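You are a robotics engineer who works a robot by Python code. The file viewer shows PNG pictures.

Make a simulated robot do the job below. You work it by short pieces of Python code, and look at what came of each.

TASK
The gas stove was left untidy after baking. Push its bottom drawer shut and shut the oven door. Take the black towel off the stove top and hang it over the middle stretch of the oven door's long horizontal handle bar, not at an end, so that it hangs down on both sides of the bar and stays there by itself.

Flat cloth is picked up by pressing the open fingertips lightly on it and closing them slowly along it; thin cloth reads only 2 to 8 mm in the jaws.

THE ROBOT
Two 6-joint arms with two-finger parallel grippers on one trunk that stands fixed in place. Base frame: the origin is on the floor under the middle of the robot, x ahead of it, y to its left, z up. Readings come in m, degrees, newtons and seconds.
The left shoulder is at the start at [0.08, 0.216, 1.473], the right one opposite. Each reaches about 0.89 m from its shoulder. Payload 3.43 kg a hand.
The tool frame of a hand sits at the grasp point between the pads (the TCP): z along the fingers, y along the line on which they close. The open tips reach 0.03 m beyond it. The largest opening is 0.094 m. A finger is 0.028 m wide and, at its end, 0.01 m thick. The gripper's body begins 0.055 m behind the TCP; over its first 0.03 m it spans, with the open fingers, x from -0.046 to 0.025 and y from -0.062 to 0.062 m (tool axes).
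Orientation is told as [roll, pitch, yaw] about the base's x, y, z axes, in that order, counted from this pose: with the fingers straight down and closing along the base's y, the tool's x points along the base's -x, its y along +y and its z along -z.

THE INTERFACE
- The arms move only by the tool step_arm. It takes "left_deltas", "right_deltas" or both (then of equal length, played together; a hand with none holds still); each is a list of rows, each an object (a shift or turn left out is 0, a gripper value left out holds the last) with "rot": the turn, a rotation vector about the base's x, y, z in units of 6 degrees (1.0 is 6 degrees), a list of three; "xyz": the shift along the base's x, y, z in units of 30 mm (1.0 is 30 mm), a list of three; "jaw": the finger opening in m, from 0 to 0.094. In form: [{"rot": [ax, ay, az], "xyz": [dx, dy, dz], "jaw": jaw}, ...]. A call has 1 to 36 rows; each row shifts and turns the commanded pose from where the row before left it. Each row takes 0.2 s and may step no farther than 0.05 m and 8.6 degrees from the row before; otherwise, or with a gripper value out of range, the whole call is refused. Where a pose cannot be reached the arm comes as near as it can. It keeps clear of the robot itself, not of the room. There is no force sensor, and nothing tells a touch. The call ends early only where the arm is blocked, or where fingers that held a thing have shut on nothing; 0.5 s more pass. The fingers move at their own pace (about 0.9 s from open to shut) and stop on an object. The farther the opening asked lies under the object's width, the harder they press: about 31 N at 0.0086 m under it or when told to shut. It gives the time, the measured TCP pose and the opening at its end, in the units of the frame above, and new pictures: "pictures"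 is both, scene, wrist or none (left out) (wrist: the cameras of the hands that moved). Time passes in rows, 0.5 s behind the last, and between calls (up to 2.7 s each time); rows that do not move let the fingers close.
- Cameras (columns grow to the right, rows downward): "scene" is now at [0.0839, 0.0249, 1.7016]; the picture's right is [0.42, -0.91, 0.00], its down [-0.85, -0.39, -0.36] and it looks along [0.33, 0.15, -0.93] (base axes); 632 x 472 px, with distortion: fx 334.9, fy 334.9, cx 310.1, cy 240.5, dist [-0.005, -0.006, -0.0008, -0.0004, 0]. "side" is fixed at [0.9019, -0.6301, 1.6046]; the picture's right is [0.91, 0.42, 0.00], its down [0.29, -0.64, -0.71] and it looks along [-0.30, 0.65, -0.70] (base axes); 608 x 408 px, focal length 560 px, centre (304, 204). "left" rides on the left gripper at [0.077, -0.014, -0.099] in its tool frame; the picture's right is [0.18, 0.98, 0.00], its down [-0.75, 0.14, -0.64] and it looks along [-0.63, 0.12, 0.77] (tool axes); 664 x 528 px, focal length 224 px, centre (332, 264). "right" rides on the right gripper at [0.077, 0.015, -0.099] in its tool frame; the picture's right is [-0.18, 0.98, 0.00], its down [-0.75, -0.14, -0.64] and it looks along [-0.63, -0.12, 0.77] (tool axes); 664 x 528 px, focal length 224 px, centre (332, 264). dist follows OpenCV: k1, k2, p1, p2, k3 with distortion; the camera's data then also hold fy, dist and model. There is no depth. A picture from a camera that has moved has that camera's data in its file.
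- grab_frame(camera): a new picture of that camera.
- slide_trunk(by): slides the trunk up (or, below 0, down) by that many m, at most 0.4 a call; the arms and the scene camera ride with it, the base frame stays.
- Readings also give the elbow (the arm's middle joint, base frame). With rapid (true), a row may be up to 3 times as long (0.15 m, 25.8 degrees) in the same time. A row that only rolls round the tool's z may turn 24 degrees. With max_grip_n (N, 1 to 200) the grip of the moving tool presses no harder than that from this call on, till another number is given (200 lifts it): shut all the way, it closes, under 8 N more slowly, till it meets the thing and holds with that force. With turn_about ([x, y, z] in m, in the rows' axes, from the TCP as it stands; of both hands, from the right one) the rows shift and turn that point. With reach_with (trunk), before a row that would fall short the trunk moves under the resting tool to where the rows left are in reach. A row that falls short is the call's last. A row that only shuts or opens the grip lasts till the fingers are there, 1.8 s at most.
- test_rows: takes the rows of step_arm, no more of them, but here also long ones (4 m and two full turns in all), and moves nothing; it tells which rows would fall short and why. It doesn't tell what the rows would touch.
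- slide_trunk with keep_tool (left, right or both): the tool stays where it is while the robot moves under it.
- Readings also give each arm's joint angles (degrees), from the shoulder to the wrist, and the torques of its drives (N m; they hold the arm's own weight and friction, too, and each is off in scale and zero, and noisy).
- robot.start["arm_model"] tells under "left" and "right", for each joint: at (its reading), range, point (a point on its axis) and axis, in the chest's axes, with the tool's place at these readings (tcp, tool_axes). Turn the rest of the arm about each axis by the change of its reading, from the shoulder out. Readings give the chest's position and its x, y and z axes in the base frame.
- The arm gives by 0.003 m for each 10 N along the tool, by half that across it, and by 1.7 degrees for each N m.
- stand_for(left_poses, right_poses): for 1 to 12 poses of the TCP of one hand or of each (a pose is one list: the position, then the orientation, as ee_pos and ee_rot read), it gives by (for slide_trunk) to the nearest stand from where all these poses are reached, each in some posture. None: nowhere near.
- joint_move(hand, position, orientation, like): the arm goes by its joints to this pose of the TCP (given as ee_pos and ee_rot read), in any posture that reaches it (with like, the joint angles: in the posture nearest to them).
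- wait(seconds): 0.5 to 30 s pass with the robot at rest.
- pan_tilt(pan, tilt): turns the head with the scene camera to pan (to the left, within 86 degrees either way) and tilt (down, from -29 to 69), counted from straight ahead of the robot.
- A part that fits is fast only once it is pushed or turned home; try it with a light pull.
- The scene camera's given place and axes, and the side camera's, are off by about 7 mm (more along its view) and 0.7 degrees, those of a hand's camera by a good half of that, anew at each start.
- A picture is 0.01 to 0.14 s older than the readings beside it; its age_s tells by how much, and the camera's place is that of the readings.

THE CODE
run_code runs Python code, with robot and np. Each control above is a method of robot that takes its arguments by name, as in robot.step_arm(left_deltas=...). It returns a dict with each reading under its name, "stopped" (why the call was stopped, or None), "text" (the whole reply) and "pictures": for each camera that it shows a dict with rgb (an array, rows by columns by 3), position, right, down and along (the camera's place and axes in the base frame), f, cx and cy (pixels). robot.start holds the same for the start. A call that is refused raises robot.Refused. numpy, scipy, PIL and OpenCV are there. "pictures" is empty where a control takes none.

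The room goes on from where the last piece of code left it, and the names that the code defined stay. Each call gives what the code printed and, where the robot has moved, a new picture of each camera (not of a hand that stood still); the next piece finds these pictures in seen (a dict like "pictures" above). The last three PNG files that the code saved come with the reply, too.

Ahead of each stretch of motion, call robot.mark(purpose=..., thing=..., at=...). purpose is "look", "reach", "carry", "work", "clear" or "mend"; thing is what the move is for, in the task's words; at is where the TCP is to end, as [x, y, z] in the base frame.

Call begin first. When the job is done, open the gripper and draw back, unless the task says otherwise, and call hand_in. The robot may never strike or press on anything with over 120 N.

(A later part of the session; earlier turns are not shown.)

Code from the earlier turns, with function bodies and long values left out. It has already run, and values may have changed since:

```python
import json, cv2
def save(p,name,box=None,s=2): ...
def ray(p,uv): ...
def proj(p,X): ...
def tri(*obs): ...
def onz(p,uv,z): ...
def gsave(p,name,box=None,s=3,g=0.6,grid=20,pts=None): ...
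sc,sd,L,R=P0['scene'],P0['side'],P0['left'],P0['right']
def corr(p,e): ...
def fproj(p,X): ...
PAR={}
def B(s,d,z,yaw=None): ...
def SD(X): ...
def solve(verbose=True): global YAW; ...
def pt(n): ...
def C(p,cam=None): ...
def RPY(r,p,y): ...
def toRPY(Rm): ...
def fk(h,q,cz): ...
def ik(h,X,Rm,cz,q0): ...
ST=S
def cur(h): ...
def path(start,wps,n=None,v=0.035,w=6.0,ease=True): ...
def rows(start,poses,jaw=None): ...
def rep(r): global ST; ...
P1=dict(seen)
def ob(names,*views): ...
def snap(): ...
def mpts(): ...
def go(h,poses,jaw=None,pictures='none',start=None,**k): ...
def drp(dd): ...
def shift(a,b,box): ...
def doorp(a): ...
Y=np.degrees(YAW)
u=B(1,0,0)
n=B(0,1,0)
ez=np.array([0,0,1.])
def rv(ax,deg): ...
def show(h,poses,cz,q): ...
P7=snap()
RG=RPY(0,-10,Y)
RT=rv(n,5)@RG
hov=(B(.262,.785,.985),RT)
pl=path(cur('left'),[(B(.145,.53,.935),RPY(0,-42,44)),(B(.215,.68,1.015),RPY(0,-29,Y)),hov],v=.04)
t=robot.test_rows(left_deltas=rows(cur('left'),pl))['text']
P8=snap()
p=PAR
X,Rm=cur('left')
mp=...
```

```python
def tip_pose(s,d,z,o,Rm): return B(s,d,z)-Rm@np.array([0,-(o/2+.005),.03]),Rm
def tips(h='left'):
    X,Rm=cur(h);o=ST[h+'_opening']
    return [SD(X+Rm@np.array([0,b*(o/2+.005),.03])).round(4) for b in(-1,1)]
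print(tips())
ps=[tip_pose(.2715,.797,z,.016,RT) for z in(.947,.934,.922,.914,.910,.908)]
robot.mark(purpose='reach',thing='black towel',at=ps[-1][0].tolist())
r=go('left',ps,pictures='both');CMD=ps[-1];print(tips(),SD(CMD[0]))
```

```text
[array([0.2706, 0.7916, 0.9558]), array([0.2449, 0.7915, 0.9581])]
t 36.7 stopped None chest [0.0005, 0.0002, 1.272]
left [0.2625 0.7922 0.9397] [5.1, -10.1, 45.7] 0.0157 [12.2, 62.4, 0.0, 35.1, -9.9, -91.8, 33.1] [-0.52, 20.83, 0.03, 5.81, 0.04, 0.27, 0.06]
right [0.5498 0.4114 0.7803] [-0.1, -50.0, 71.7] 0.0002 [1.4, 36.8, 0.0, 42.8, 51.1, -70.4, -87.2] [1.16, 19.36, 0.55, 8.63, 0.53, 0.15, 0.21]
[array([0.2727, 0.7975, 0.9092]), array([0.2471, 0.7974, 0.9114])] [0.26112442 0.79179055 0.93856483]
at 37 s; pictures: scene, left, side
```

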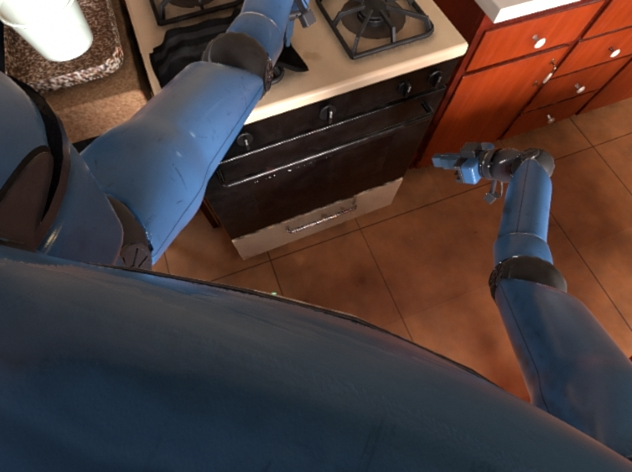

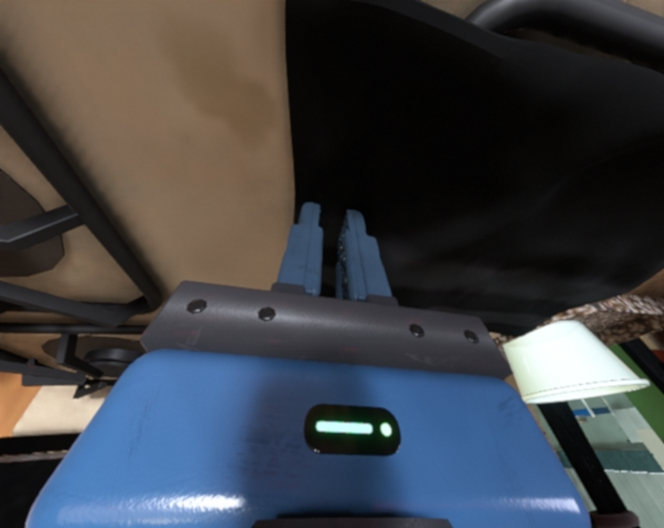

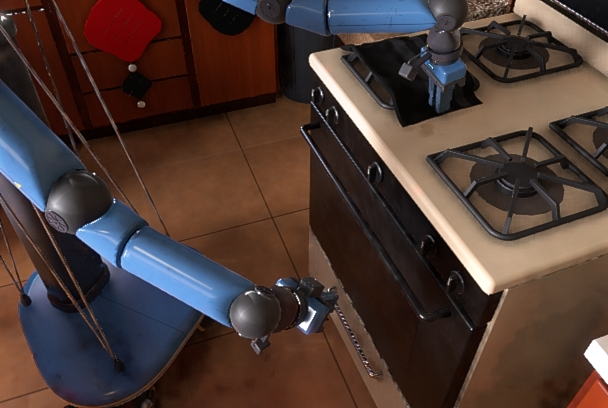

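```python
fr=np.array([0,.07,.19,.33,.48,.63,.78,.91,1.0])
ps=[tip_pose(.2715+.054*f,.797-.002*f,.9065,.016+.05*f,RT) for f in fr]
jw={i:.016+.05*f for i,f in enumerate(fr) if i>0}
t=robot.test_rows(left_deltas=rows(CMD,ps))['text'];print(t)
if 'every row' in t:
    robot.mark(purpose='work',thing='black towel',at=ps[-1][0].tolist())
    r=go('left',ps,jaw=jw,start=CMD,pictures='both');CMD=ps[-1];print(tips(),SD(CMD[0]))
```

```text
left hand would fall short: row 9 (row 9: the arm is stretched; short by 0.003 m and 0.0 degrees; the last pose is in reach with the trunk moved by -0.05 m; with reach_with the robot looks for a place from which the rows are in reach)
at 37 s; pictures: scene, side
```

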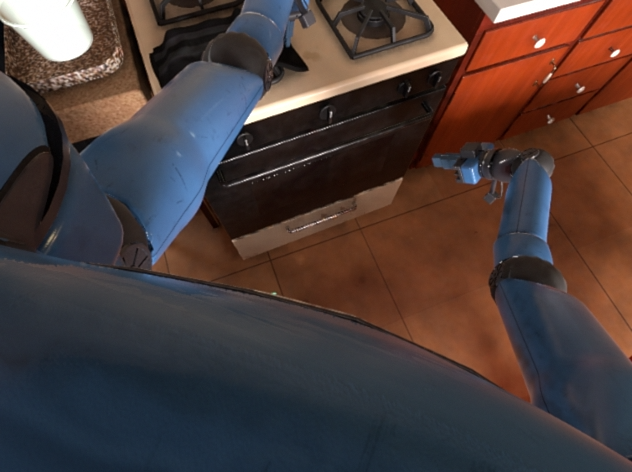

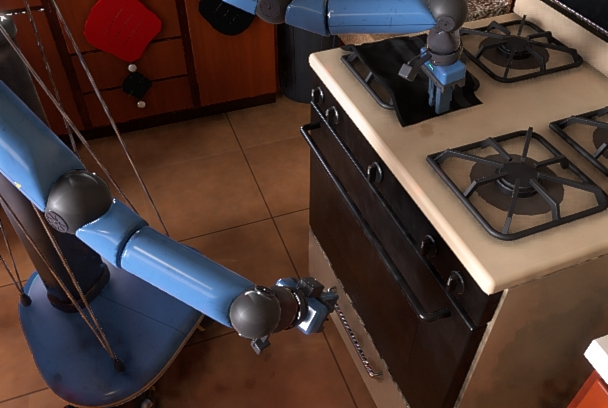

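```python
ps=[tip_pose(.2715+.054*f,.797-.004*f,.9065+.0005*f,.016+.05*f,rv(n,5-1.5*f)@RPY(0,-10-3*f,Y)) for f in fr]
t=robot.test_rows(left_deltas=rows(CMD,ps))['text'];print(t)
if 'every row' in t:
    robot.mark(purpose='work',thing='black towel',at=ps[-1][0].tolist())
    r=go('left',ps,jaw=jw,start=CMD,pictures='both');CMD=ps[-1];print(tips(),SD(CMD[0]))
```

```text
every row is in reach
t 39.1 stopped None chest [0.0001, 0.0003, 1.272]
left [0.2909 0.7844 0.9391] [3.3, -13.0, 45.7] 0.0654 [9.9, 62.0, 0.0, 35.5, -10.3, -88.8, 35.6] [-2.89, 21.63, 0.25, 6.1, 0.39, 0.43, 0.05]
right [0.5489 0.411  0.7791] [-0.1, -50.0, 71.7] 0.0002 [1.4, 36.7, 0.0, 43.2, 51.0, -70.5, -87.0] [0.91, 19.36, 0.31, 8.49, 0.67, 0.05, 0.24]
[array([0.3269, 0.7911, 0.9078]), array([0.2516, 0.7912, 0.912 ])] [0.28935539 0.78625147 0.93849642]
at 39 s; pictures: scene, left, side
```

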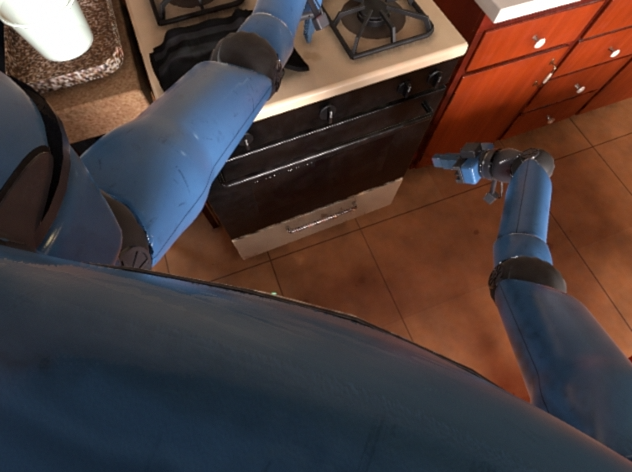

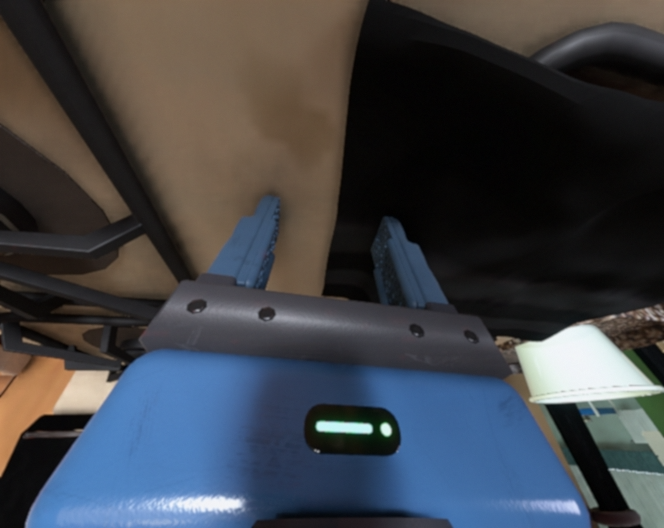

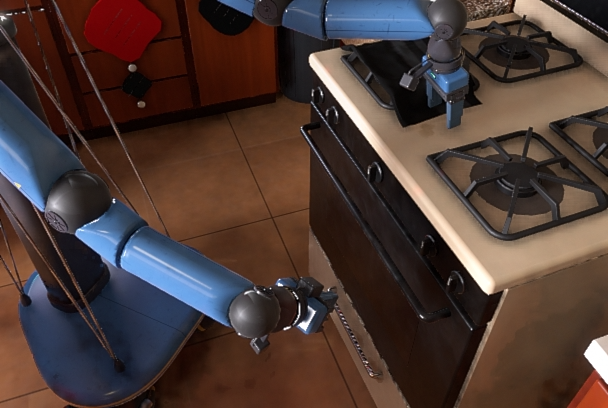

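```python
P10=snap()
from scipy.ndimage import map_coordinates,gaussian_filter
def ortho(p,z,s0,s1,d0,d1,res=.0005):
    ss,dd=np.meshgrid(np.arange(s0,s1,res),np.arange(d1,d0,-res))
    X=ss[...,None]*u+dd[...,None]*n+z*ez-p['position']
    x=X@p['right']/(X@p['along']);y=X@p['down']/(X@p['along'])
    if 'dist' in p:
        k1,k2,p1,p2,k3=p['dist'];r2=x*x+y*y;f=1+k1*r2+k2*r2*r2
        x,y=x*f+2*p1*x*y+p2*(r2+2*x*x),y*f+p1*(r2+2*y*y)+2*p2*x*y
    return cv2.remap(p['rgb'].astype(np.float32),(p['cx']+p['f']*x).astype(np.float32),(p['cy']+p['f']*y).astype(np.float32),cv2.INTER_LINEAR)
def feat(a):
    f=np.log(a[...,2]+1)-np.log(a[...,0]+1);f=gaussian_filter(f,2);return ((f-f.mean())/f.std()).astype(np.float32)
views={'hover':P8['left'],'now':P10['left'],'R0':R,'side':P7['side'],'scene':P7['scene']}
for z in(.895,.9,.905,.91):
    F={k:feat(ortho(C(v),z,.294,.35,.70,.765)) for k,v in views.items()}
    out=[]
    for k in F:
        w=np.clip(-F[k]-.3,0,None);yy,xx=np.indices(w.shape);out.append((k,round(.294+.0005*(w*xx).sum()/w.sum(),4),round(.765-.0005*(w*yy).sum()/w.sum(),4)))
    print(z,out)
gsave(C(P10['left']),'l.png',(180,120,480,320),5,0.45,20)
gsave(C(P10['side']),'d.png',(390,60,510,160),10,0.6,10)
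for uv in[(354,60),(345,130),(338,200)]: print(SD(onz(C(P10['left']),uv,.907)),SD(onz(C(P10['left']),uv,.902)))
```

```text
0.895 [('hover', np.float64(0.315), np.float64(0.7408)), ('now', np.float64(0.3125), np.float64(0.7414)), ('R0', np.float64(0.3115), np.float64(0.7461)), ('side', np.float64(0.3067), np.float64(0.7414)), ('scene', np.float64(0.3029), np.float64(0.7313))]
0.9 [('hover', np.float64(0.3141), np.float64(0.7394)), ('now', np.float64(0.3123), np.float64(0.7392)), ('R0', np.float64(0.3124), np.float64(0.741)), ('side', np.float64(0.3094), np.float64(0.738)), ('scene', np.float64(0.3129), np.float64(0.7379))]
0.905 [('hover', np.float64(0.3132), np.float64(0.7381)), ('now', np.float64(0.3121), np.float64(0.737)), ('R0', np.float64(0.3134), np.float64(0.7358)), ('side', np.float64(0.314), np.float64(0.7341)), ('scene', np.float64(0.3134), np.float64(0.7356))]
0.91 [('hover', np.float64(0.3123), np.float64(0.7367)), ('now', np.float64(0.3119), np.float64(0.7348)), ('R0', np.float64(0.3146), np.float64(0.7306)), ('side', np.float64(0.318), np.float64(0.7292)), ('scene', np.float64(0.3111), np.float64(0.7301))]
[0.29317069 0.708345   0.907     ] [0.2924859  0.70921164 0.902     ]
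[0.29064663 0.73366296 0.907     ] [0.28991875 0.73559175 0.902     ]
[0.28547126 0.77397494 0.907     ] [0.28443595 0.77768009 0.902     ]
at 39 s; pictures: l.png, d.png
```

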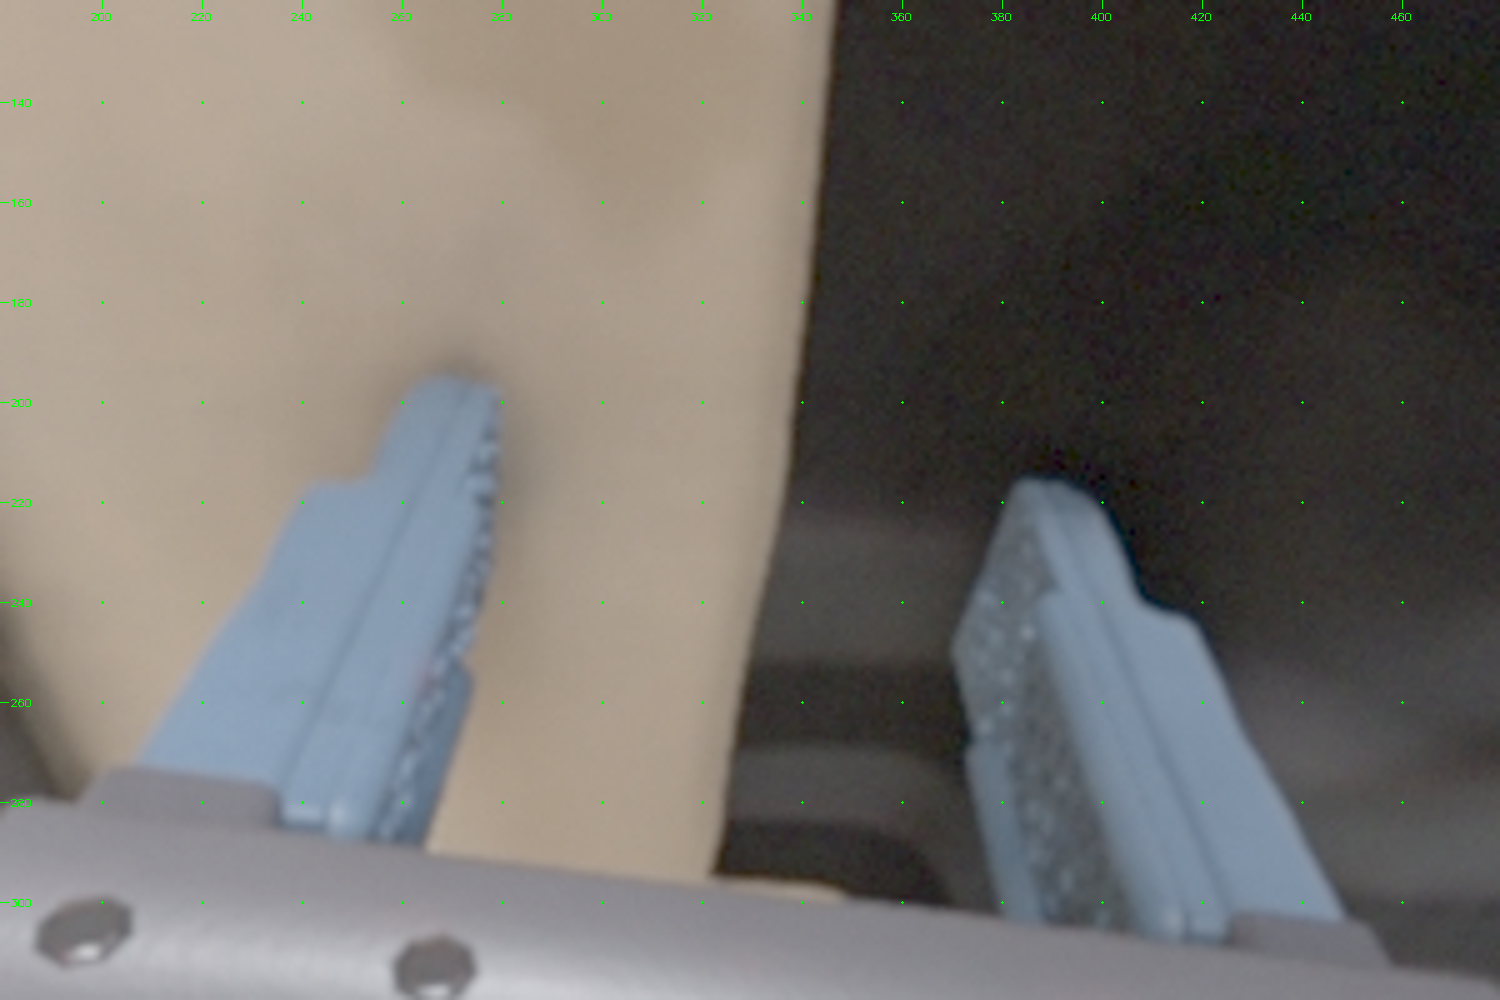

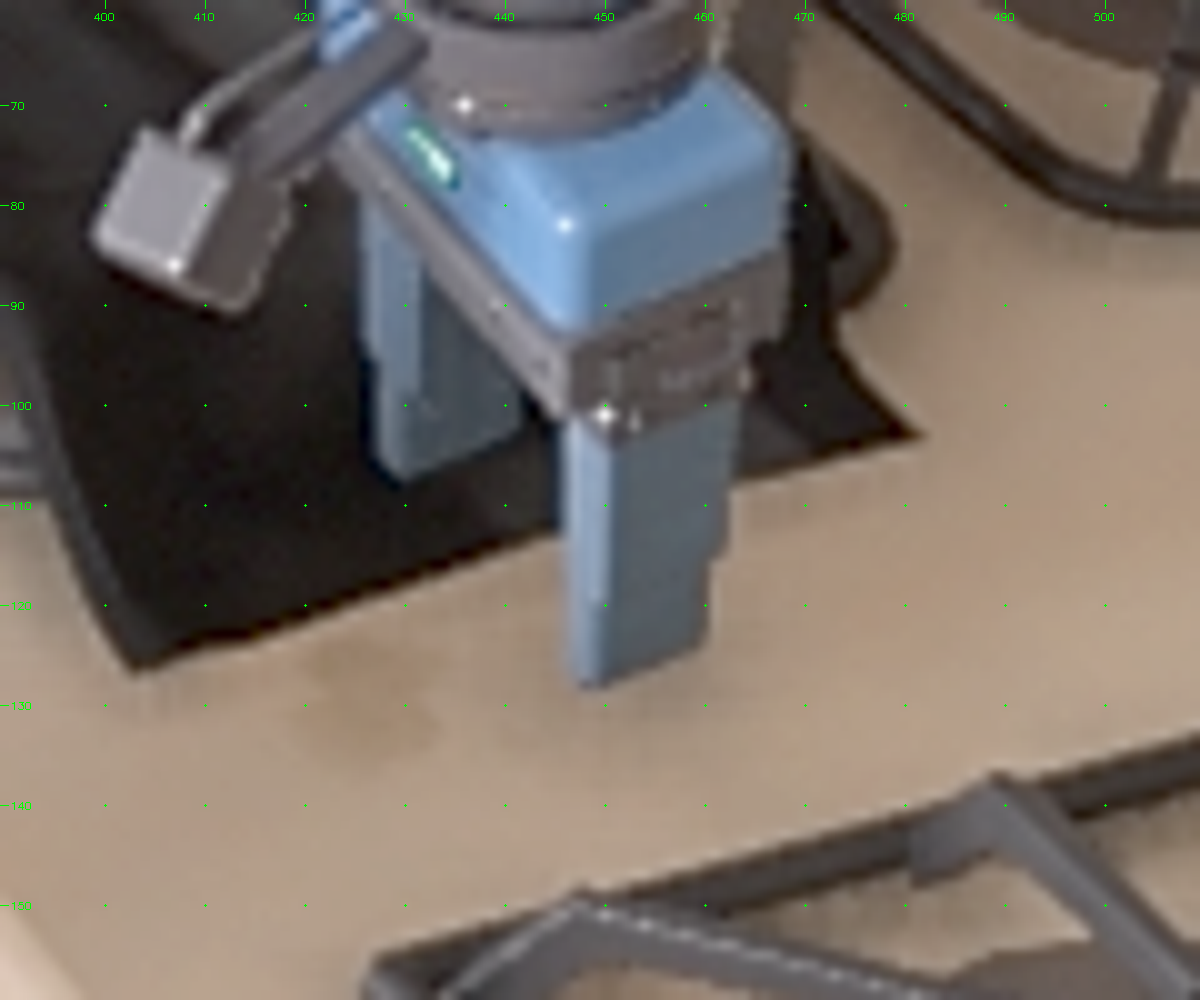

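```python
def tip_in(s,d,z,o,Rm): return B(s,d,z)-Rm@np.array([0,(o/2+.005),.03]),Rm
ps=[tip_in(.2505,.793,z,.0654,rv(n,tl)@RPY(0,-13,Y)) for z,tl in((.9085,1),(.9055,-1.5),(.9040,-3.5))]
robot.mark(purpose='mend',thing='black towel',at=ps[-1][0].tolist())
r=go('left',ps,start=CMD,pictures='wrist');CMD=ps[-1];print(tips(),SD(CMD[0]))
```

```text
t 40.0 stopped None chest [-0.0021, 0.0, 1.2716]
left [0.2882 0.7849 0.9416] [-3.4, -13.3, 47.2] 0.0661 [11.6, 57.2, 0.0, 45.3, -5.0, -89.8, 34.6] [-1.57, 16.15, 0.03, 3.5, 0.58, 0.1, 0.15]
right [0.5498 0.4105 0.7803] [-0.2, -50.1, 71.8] 0.0002 [1.4, 36.7, 0.0, 43.1, 51.1, -70.5, -87.1] [0.39, 18.3, 0.32, 7.82, 0.76, 0.18, 0.16]
[array([0.3279, 0.7917, 0.9147]), array([0.2519, 0.7918, 0.9103])] [0.28634517 0.78625147 0.93547811]
at 40 s; pictures: scene, left, side
```

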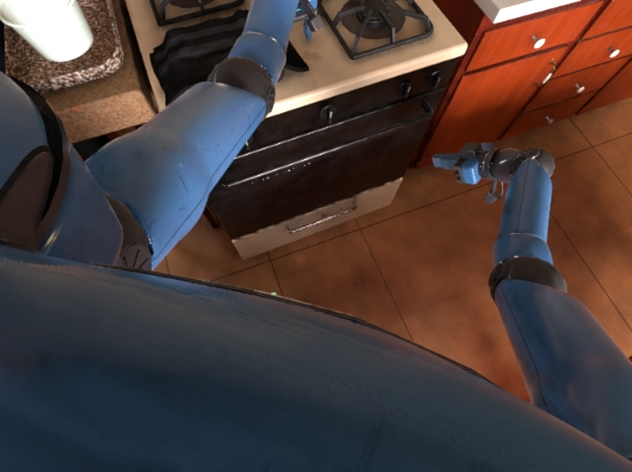

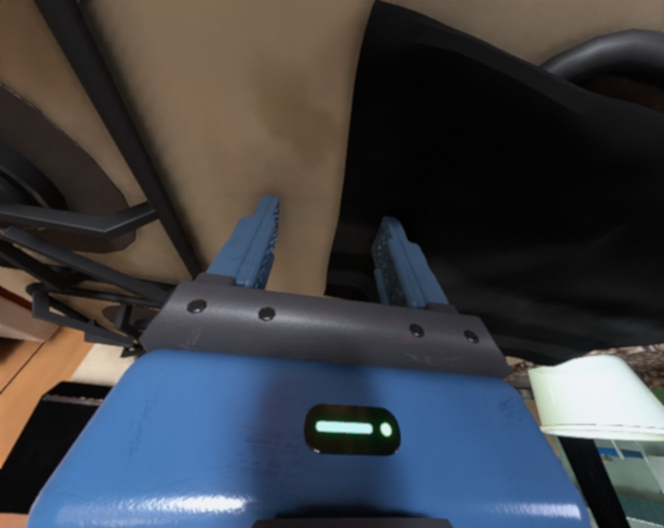

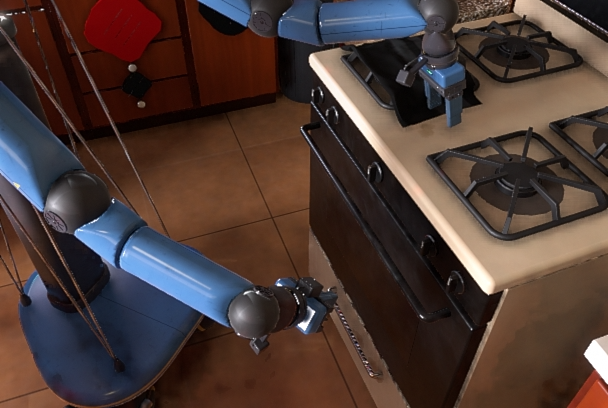

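```python
RD=rv(n,-3.5)@RPY(0,-13,Y)
def edge_s(p,rowsv=(60,130,200),z=.904):
    a=p['rgb'].astype(float).mean(2);o=[]
    for v in rowsv:
        seg=a[v,215:460];k=np.argmax(seg<30)+215;o.append(SD(onz(C(p),(k,v),z)).round(4)[:2])
    return o
print(edge_s(r['pictures']['left']))
ps=[tip_in(.2505+.056*f,.793-.018*f,.904,.0654,RD) for f in(.05,.14,.24,.33)]
robot.mark(purpose='work',thing='black towel',at=tip_in(.3065,.775,.904,.0654,RD)[0].tolist())
r=go('left',ps,start=CMD,pictures='wrist');CMD=ps[-1];print(tips(),SD(CMD[0]))
print(edge_s(r['pictures']['left']))
```

```text
[array([0.2923, 0.7084]), array([0.2899, 0.7345]), array([0.2847, 0.776 ])]
t 41.2 stopped None chest [-0.0021, 0.0001, 1.2715]
left [0.3059 0.7785 0.9411] [-2.8, -13.3, 47.0] 0.0661 [10.0, 59.2, 0.0, 41.2, -5.6, -88.1, 36.3] [-2.23, 16.42, 0.15, 4.19, 0.95, 0.29, 0.19]
right [0.5499 0.4103 0.7803] [-0.2, -50.1, 71.8] 0.0002 [1.4, 36.7, 0.0, 43.1, 51.0, -70.6, -87.1] [-0.16, 19.07, -0.06, 8.58, 0.74, 0.25, 0.17]
[array([0.3453, 0.7853, 0.9137]), array([0.2693, 0.7855, 0.9101])] [0.30482517 0.78031147 0.93547811]
[array([0.3028, 0.7015]), array([0.3027, 0.7279]), array([0.3012, 0.77  ])]
at 41 s; pictures: scene, left, side
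```

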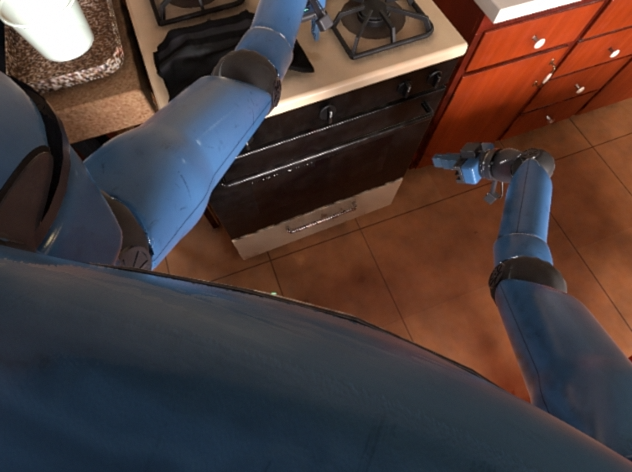

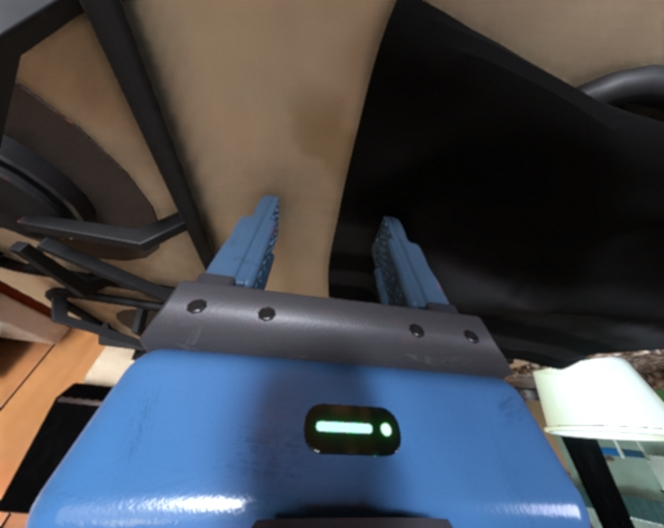

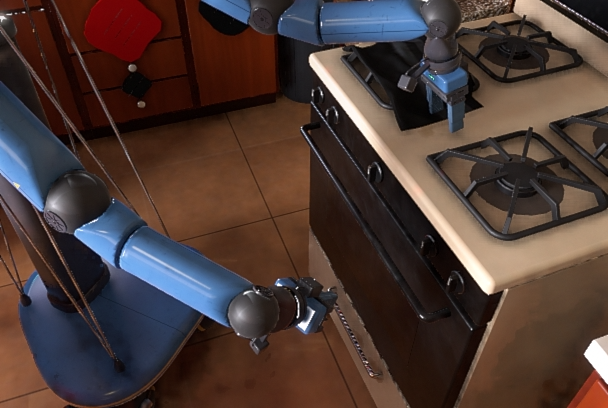

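```python
ps=[tip_in(.2505+.056*f,.793-.018*f,.904,.0654,RD) for f in(.42,.57,.73,.88,.99,1.05)]
RG=RPY(0,-11,Y)
ps+=[tip_in(.3085,.774,.918,.0654,RD),tip_in(.295,.774,.936,.0654,rv(n,-2.5)@RPY(0,-12.5,Y)),tip_in(.270,.775,.942,.0654,rv(n,-1)@RPY(0,-11.5,Y)),tip_in(.253,.776,.938,.0654,RG)]
t=robot.test_rows(left_deltas=rows(CMD,ps))['text'];print(t)
if 'every row' in t:
    robot.mark(purpose='work',thing='black towel',at=ps[-1][0].tolist())
    r=go('left',ps,start=CMD,pictures='wrist');CMD=ps[-1];print(tips(),SD(CMD[0]))
    print(edge_s(r['pictures']['left']))
```

```text
every row is in reach
t 43.7 stopped None chest [0.0007, 0.0006, 1.2707]
left [0.2918 0.7692 0.9688] [-0.2, -10.8, 46.4] 0.0658 [10.2, 58.5, 0.0, 48.0, -6.3, -97.5, 34.8] [-0.53, 22.82, 0.14, 6.94, -0.2, 0.31, 0.05]
right [0.549  0.4108 0.779 ] [-0.1, -50.0, 71.8] 0.0002 [1.4, 36.7, 0.0, 43.1, 51.0, -70.6, -87.1] [1.19, 19.5, 0.72, 8.75, 0.52, 0.15, 0.2]
[array([0.3298, 0.7747, 0.9395]), array([0.254 , 0.7749, 0.9392])] [0.2907     0.77027573 0.96744882]
[array([0.3413, 0.705 ]), array([0.3415, 0.7377]), array([0.3294, 0.7864])]
at 44 s; pictures: scene, left, side
```

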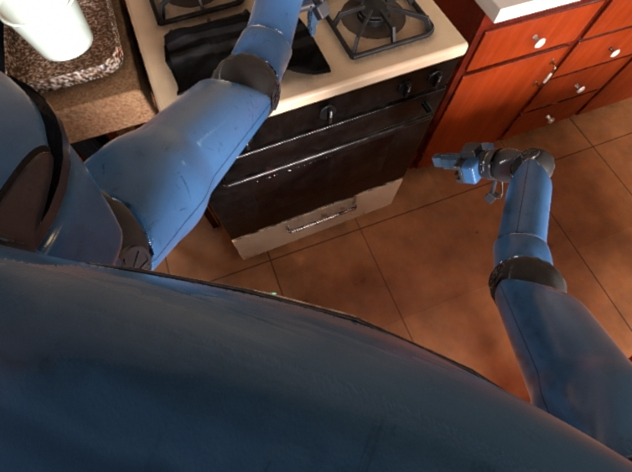

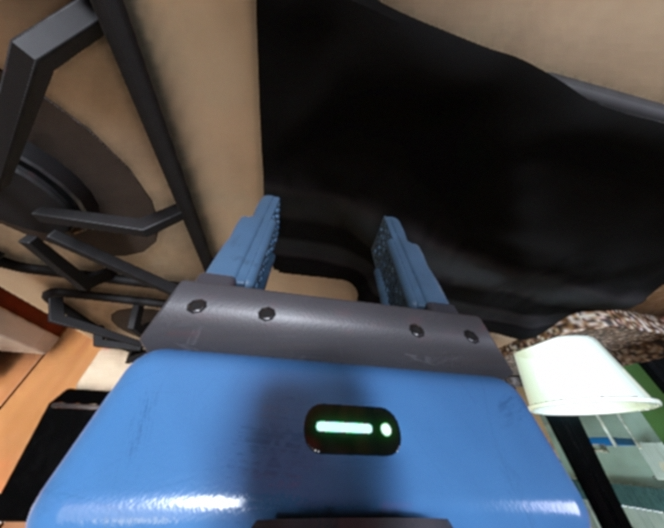

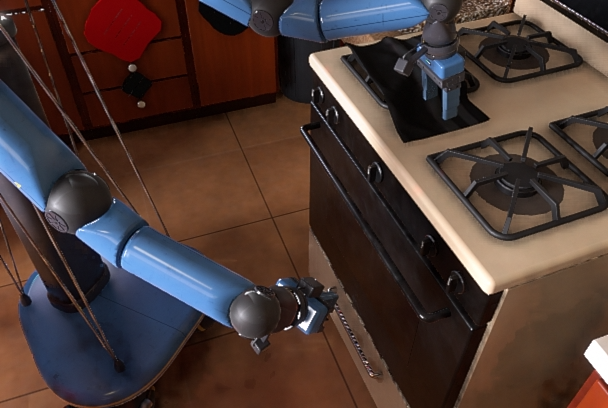

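```python
P11=snap()
gsave(C(P11['side']),'d.png',(330,20,520,160),7,0.5,10)
for uv in[(403,142.5),(490,119.5),(447,131.5)]: print(SD(onz(C(P11['side']),uv,.905)))
print(SD(onz(C(P11['scene']),(331.5,72),.905)))
for uv in[(263,170),(264,195),(355,0),(300,275)]: print(SD(onz(C(P11['left']),uv,.905)))
```

```text
[0.33635084 0.66881217 0.905     ]
[0.33426733 0.87682621 0.905     ]
[0.33715507 0.77036616 0.905     ]
[0.34041387 0.66729172 0.905     ]
[0.34192652 0.76345144 0.905     ]
[0.34217366 0.78381658 0.905     ]
[0.29921959 0.67713506 0.905     ]
[0.3070054  0.88114327 0.905     ]
at 44 s; pictures: d.png
```

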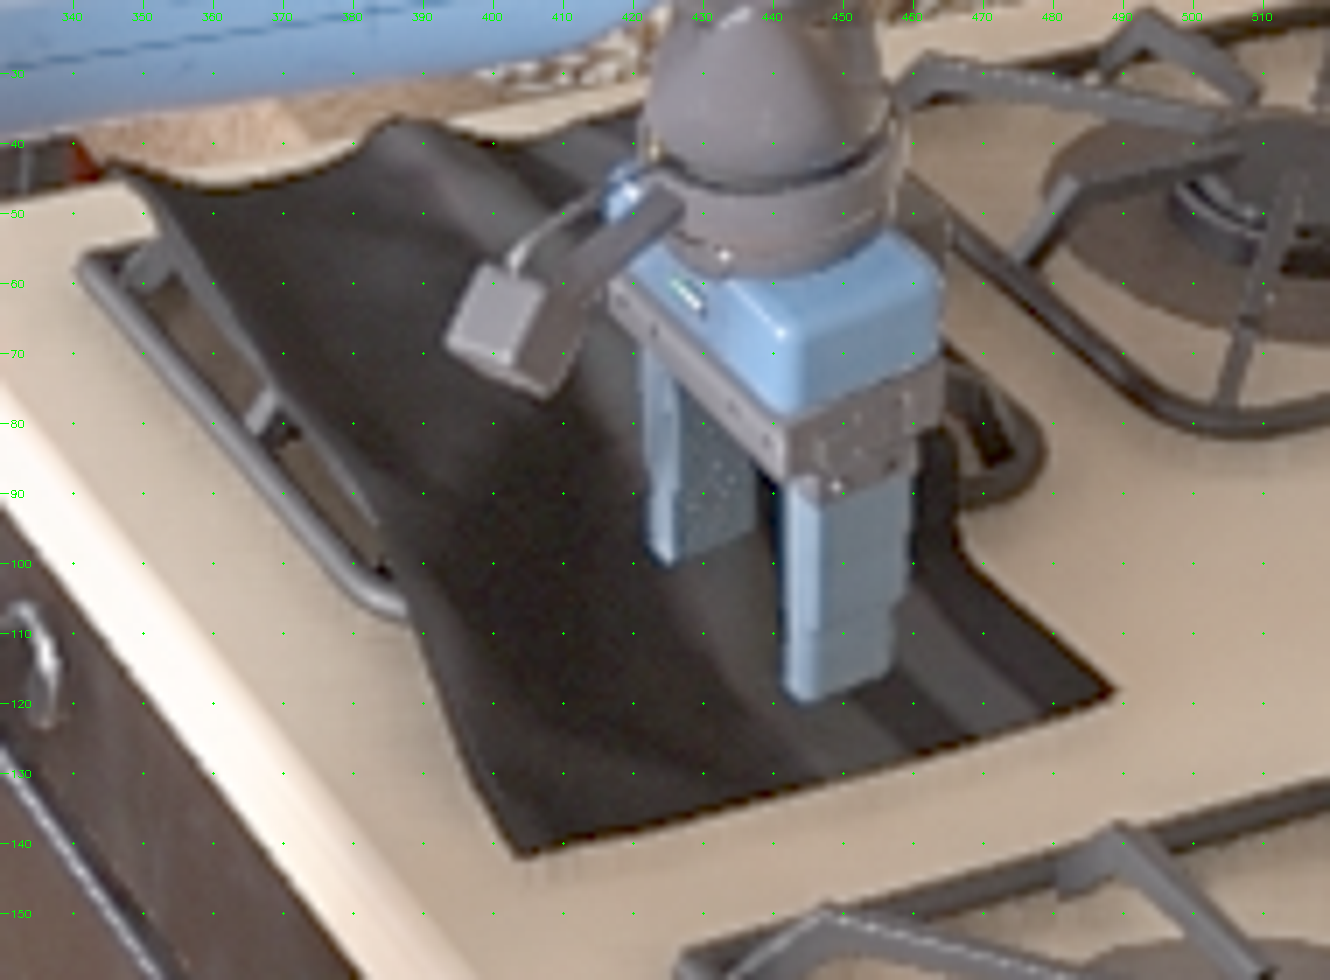

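```python
RG=rv(n,.2)@RPY(0,-10,Y-1)
ps=[tip_in(s,.7805,z,.0654,RG) for s,z in((.251,.931),(.249,.920),(.2485,.911),(.2485,.905),(.2485,.902))]
t=robot.test_rows(left_deltas=rows(CMD,ps))['text'];print(t)
if 'every row' in t:
    robot.mark(purpose='reach',thing='black towel',at=ps[-1][0].tolist())
    r=go('left',ps,start=CMD,pictures='wrist');CMD=ps[-1];print(tips(),SD(CMD[0]))
    gsave(C(r['pictures']['left']),'l.png',(180,120,480,320),3,0.45,20)
    js=[.062,.057,.051,.045,.039,.033,.027,.021,.015,.008,0.0]
    r=robot.step_arm(left_deltas=[{'jaw':j} for j in js],pictures='wrist');rep(r);print(tips())
```

```text
every row is in reach
t 45.0 stopped None chest [-0.0025, -0.0008, 1.2735]
left [0.2856 0.7746 0.9392] [-0.1, -10.2, 45.4] 0.0658 [11.0, 59.1, 0.0, 41.4, -5.6, -92.1, 33.7] [-0.89, 16.09, 0.01, 3.45, 0.24, 0.29, 0.02]
right [0.5498 0.4102 0.7799] [-0.2, -50.1, 71.7] 0.0002 [1.4, 36.7, 0.0, 43.1, 51.1, -70.5, -87.1] [1.56, 19.33, 0.55, 8.56, 0.65, 0.15, 0.12]
[array([0.3236, 0.7792, 0.9097]), array([0.2478, 0.7807, 0.9096])] [0.28620624 0.77463339 0.93141279]
t 53.1 stopped None chest [-0.0028, -0.0012, 1.2719]
left [0.2879 0.775  0.9394] [-0.5, -9.9, 45.3] 0.0078 [11.1, 59.1, 0.0, 41.5, -5.1, -92.1, 33.6] [0.1, 14.53, 0.16, 2.92, -0.25, -0.34, 0.03]
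right [0.5485 0.4096 0.78  ] [-0.1, -50.1, 71.7] 0.0002 [1.4, 36.7, 0.0, 43.1, 51.0, -70.6, -87.1] [1.0, 18.54, 1.02, 9.12, 0.73, 0.03, 0.13]
[array([0.2972, 0.78  , 0.9099]), array([0.2794, 0.7804, 0.9098])]
at 53 s; pictures: scene, left, side, l.png
```

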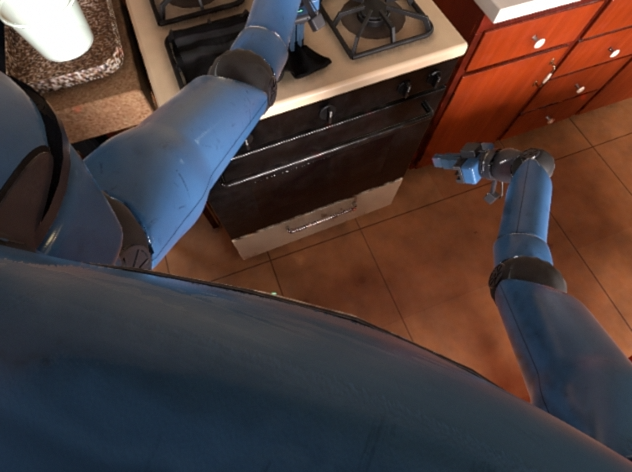

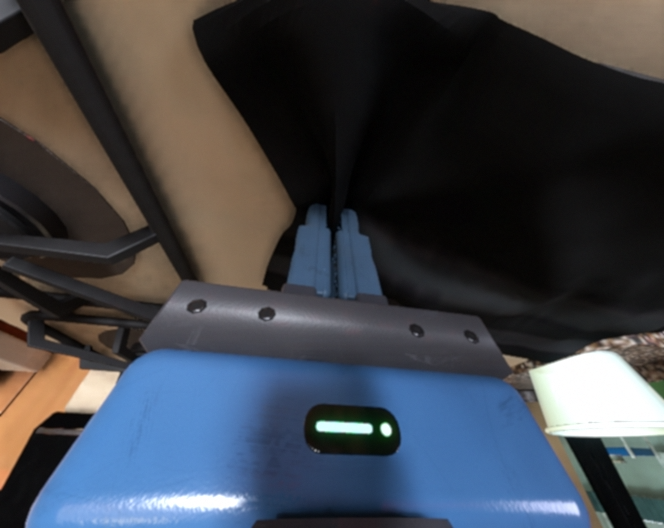

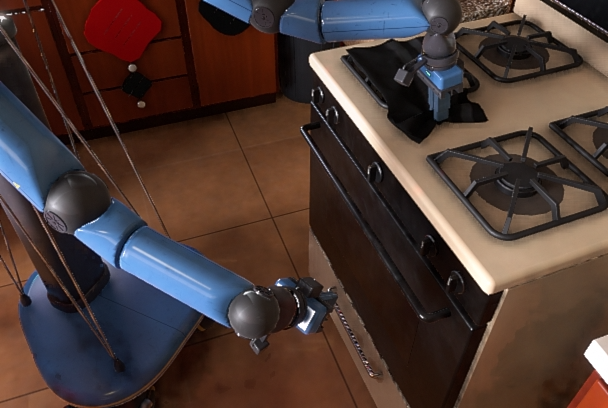

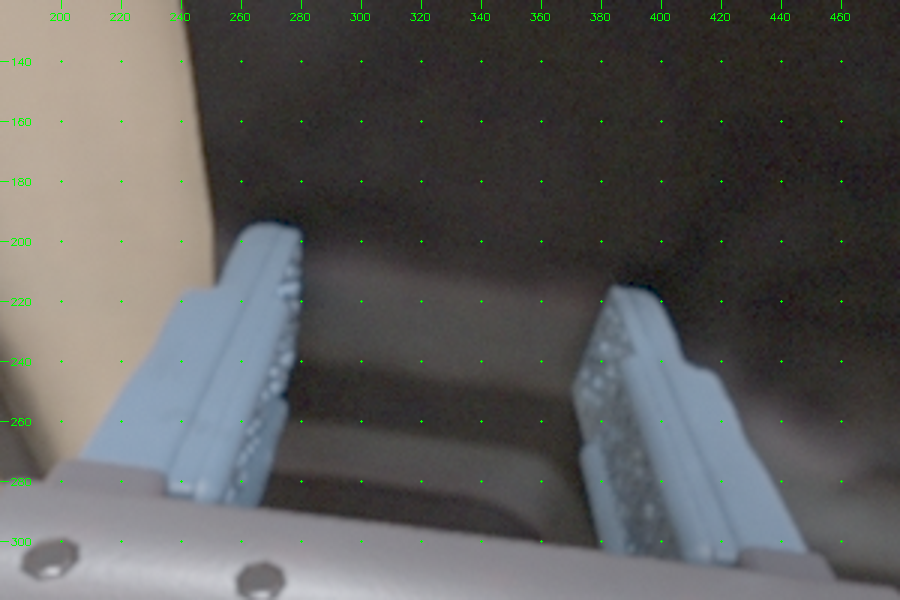

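```python
def RH(turn,lean): return rv(u,lean)@rv(ez,-turn)@RPY(0,-10,Y)
for cz in(1.272,1.34,1.40,1.47):
    print('cz',cz)
    for (s,d,z,turn) in[(.27,.76,1.08,0),(.27,.73,1.17,30),(.29,.68,1.20,70),(.31,.60,1.15,90),(.31,.60,1.05,90),(.31,.58,.90,90),(.31,.50,.70,90)]:
        ok=[]
        for lean in range(0,71,5):
            q,e=ik('left',B(s,d,z),RH(turn,lean),cz,[10,40,0,70,-10,-90,33-turn])
            if e<.5 and q[5]>-113.5 and q[3]>28: ok.append(lean)
        print((s,d,z,turn),(min(ok),max(ok)) if ok else None)
    X,Rm=cur('right');print('right hand px',[proj(C(P11['side']),X+[0,0,cz-1.272]+Rm@[0,0,a]).round() for a in(.03,-.08,-.2)])
print('bar',[proj(C(P11['side']),B(s,.583,z)).round() for s in(.21,.42) for z in(.736,.56)])
```

```text
cz 1.272
(0.27, 0.76, 1.08, 0) (5, 70)
(0.27, 0.73, 1.17, 30) (30, 70)
(0.29, 0.68, 1.2, 70) (40, 70)
(0.31, 0.6, 1.15, 90) (45, 70)
(0.31, 0.6, 1.05, 90) (30, 70)
(0.31, 0.58, 0.9, 90) (0, 70)
(0.31, 0.5, 0.7, 90) (0, 70)
right hand px [array([331., 298.]), array([300., 303.]), array([257., 310.])]
cz 1.34
(0.27, 0.76, 1.08, 0) (0, 70)
(0.27, 0.73, 1.17, 30) (20, 70)
(0.29, 0.68, 1.2, 70) (35, 70)
(0.31, 0.6, 1.15, 90) (40, 70)
(0.31, 0.6, 1.05, 90) (20, 70)
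(0.31, 0.58, 0.9, 90) (0, 70)
(0.31, 0.5, 0.7, 90) (0, 65)
right hand px [array([333., 275.]), array([299., 278.]), array([254., 282.])]
cz 1.4
(0.27, 0.76, 1.08, 0) (0, 70)
(0.27, 0.73, 1.17, 30) (5, 70)
(0.29, 0.68, 1.2, 70) (25, 70)
(0.31, 0.6, 1.15, 90) (25, 70)
(0.31, 0.6, 1.05, 90) (0, 70)
(0.31, 0.58, 0.9, 90) (0, 70)
(0.31, 0.5, 0.7, 90) (5, 40)
right hand px [array([334., 253.]), array([299., 254.]), array([251., 254.])]
cz 1.47
(0.27, 0.76, 1.08, 0) (0, 70)
(0.27, 0.73, 1.17, 30) (0, 70)
(0.29, 0.68, 1.2, 70) (10, 70)
(0.31, 0.6, 1.15, 90) (10, 70)
(0.31, 0.6, 1.05, 90) (0, 70)
(0.31, 0.58, 0.9, 90) (0, 70)
(0.31, 0.5, 0.7, 90) None
right hand px [array([336., 224.]), array([299., 221.]), array([248., 218.])]
bar [array([335., 177.]), array([332., 228.]), array([376., 240.]), array([368., 291.])]
at 53 s; pictures: none, as the robot has not moved
```

```python
robot.mark(purpose='carry',thing='black towel',at=B(.31,.59,1.13).tolist())
r=robot.slide_trunk(by=0.13);rep(r)
if r['left_opening']>.002 and not r['stopped']:
    pl=path(cur('left'),[(B(.265,.735,1.17),RH(22,13)),(B(.28,.665,1.215),RH(65,30)),(B(.305,.60,1.175),RH(88,32)),(B(.31,.59,1.13),RH(90,25))],v=.025,w=6)
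    t=robot.test_rows(left_deltas=rows(cur('left'),pl))['text'];print(len(pl),t)
    if 'every row' in t:
        r=go('left',pl,pictures='both');CMD=pl[-1]
```

```text
t 55.2 stopped None chest [0.0014, -0.0005, 1.4019]
left [0.2871 0.7737 1.0598] [0.1, -10.0, 45.2] 0.0036 [11.0, 58.5, 0.0, 41.4, -5.7, -91.7, 33.7] [-0.81, 22.75, 0.14, 7.17, -0.08, 0.2, 0.06]
right [0.5499 0.4124 0.9087] [0.0, -50.0, 71.8] 0.0002 [1.4, 36.7, 0.0, 43.0, 51.1, -70.5, -87.2] [1.27, 18.98, 0.26, 9.79, 0.63, 0.06, 0.22]
21 every row is in reach
t 59.8 stopped None chest [0.0009, -0.0006, 1.4019]
left [0.3104 0.591  1.1313] [25.4, -9.3, -47.4] 0.0037 [-4.6, 31.5, 0.0, 104.4, -13.4, -111.4, -48.2] [-0.59, 16.07, 0.27, 5.79, -0.14, 0.63, 0.02]
right [0.5491 0.4122 0.9088] [-0.1, -50.0, 71.8] 0.0002 [1.4, 36.7, 0.0, 43.0, 51.1, -70.5, -87.1] [0.69, 18.71, 0.14, 8.72, 0.71, 0.03, 0.15]
at 60 s; pictures: scene, right, left, side
```

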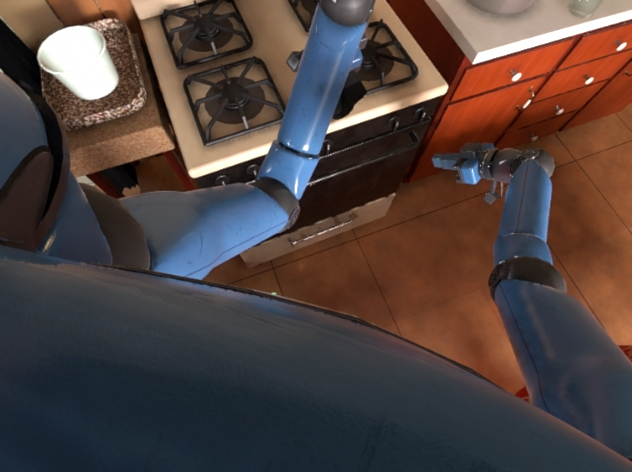

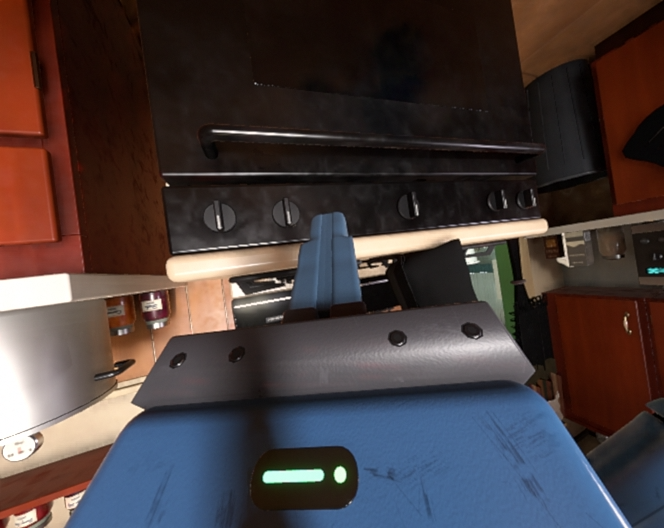

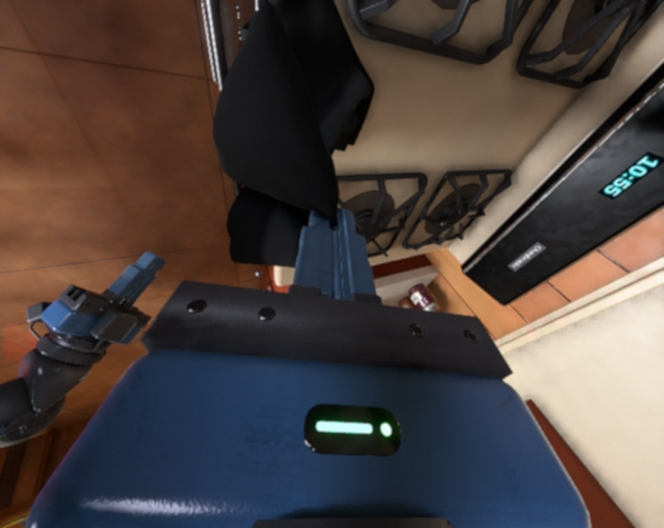

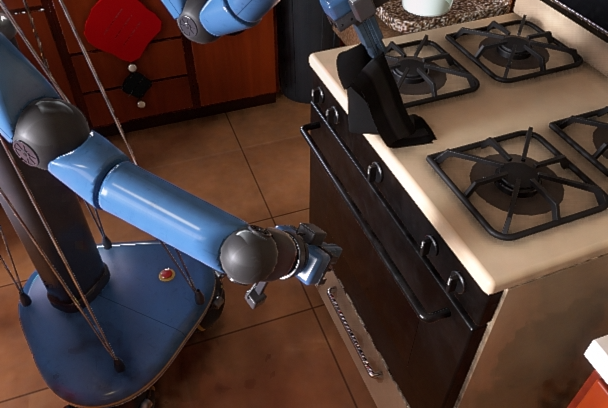

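```python
P12=snap()
gsave(C(P12['side']),'d.png',(300,0,470,200),6,0.4,20)
gsave(C(P12['left']),'l.png',(170,0,450,300),4,0.4,20)
gsave(C(P12['right']),'r.png',(340,170,560,320),6,0.4,20)
```

```text
at 60 s; pictures: d.png, l.png, r.png
```

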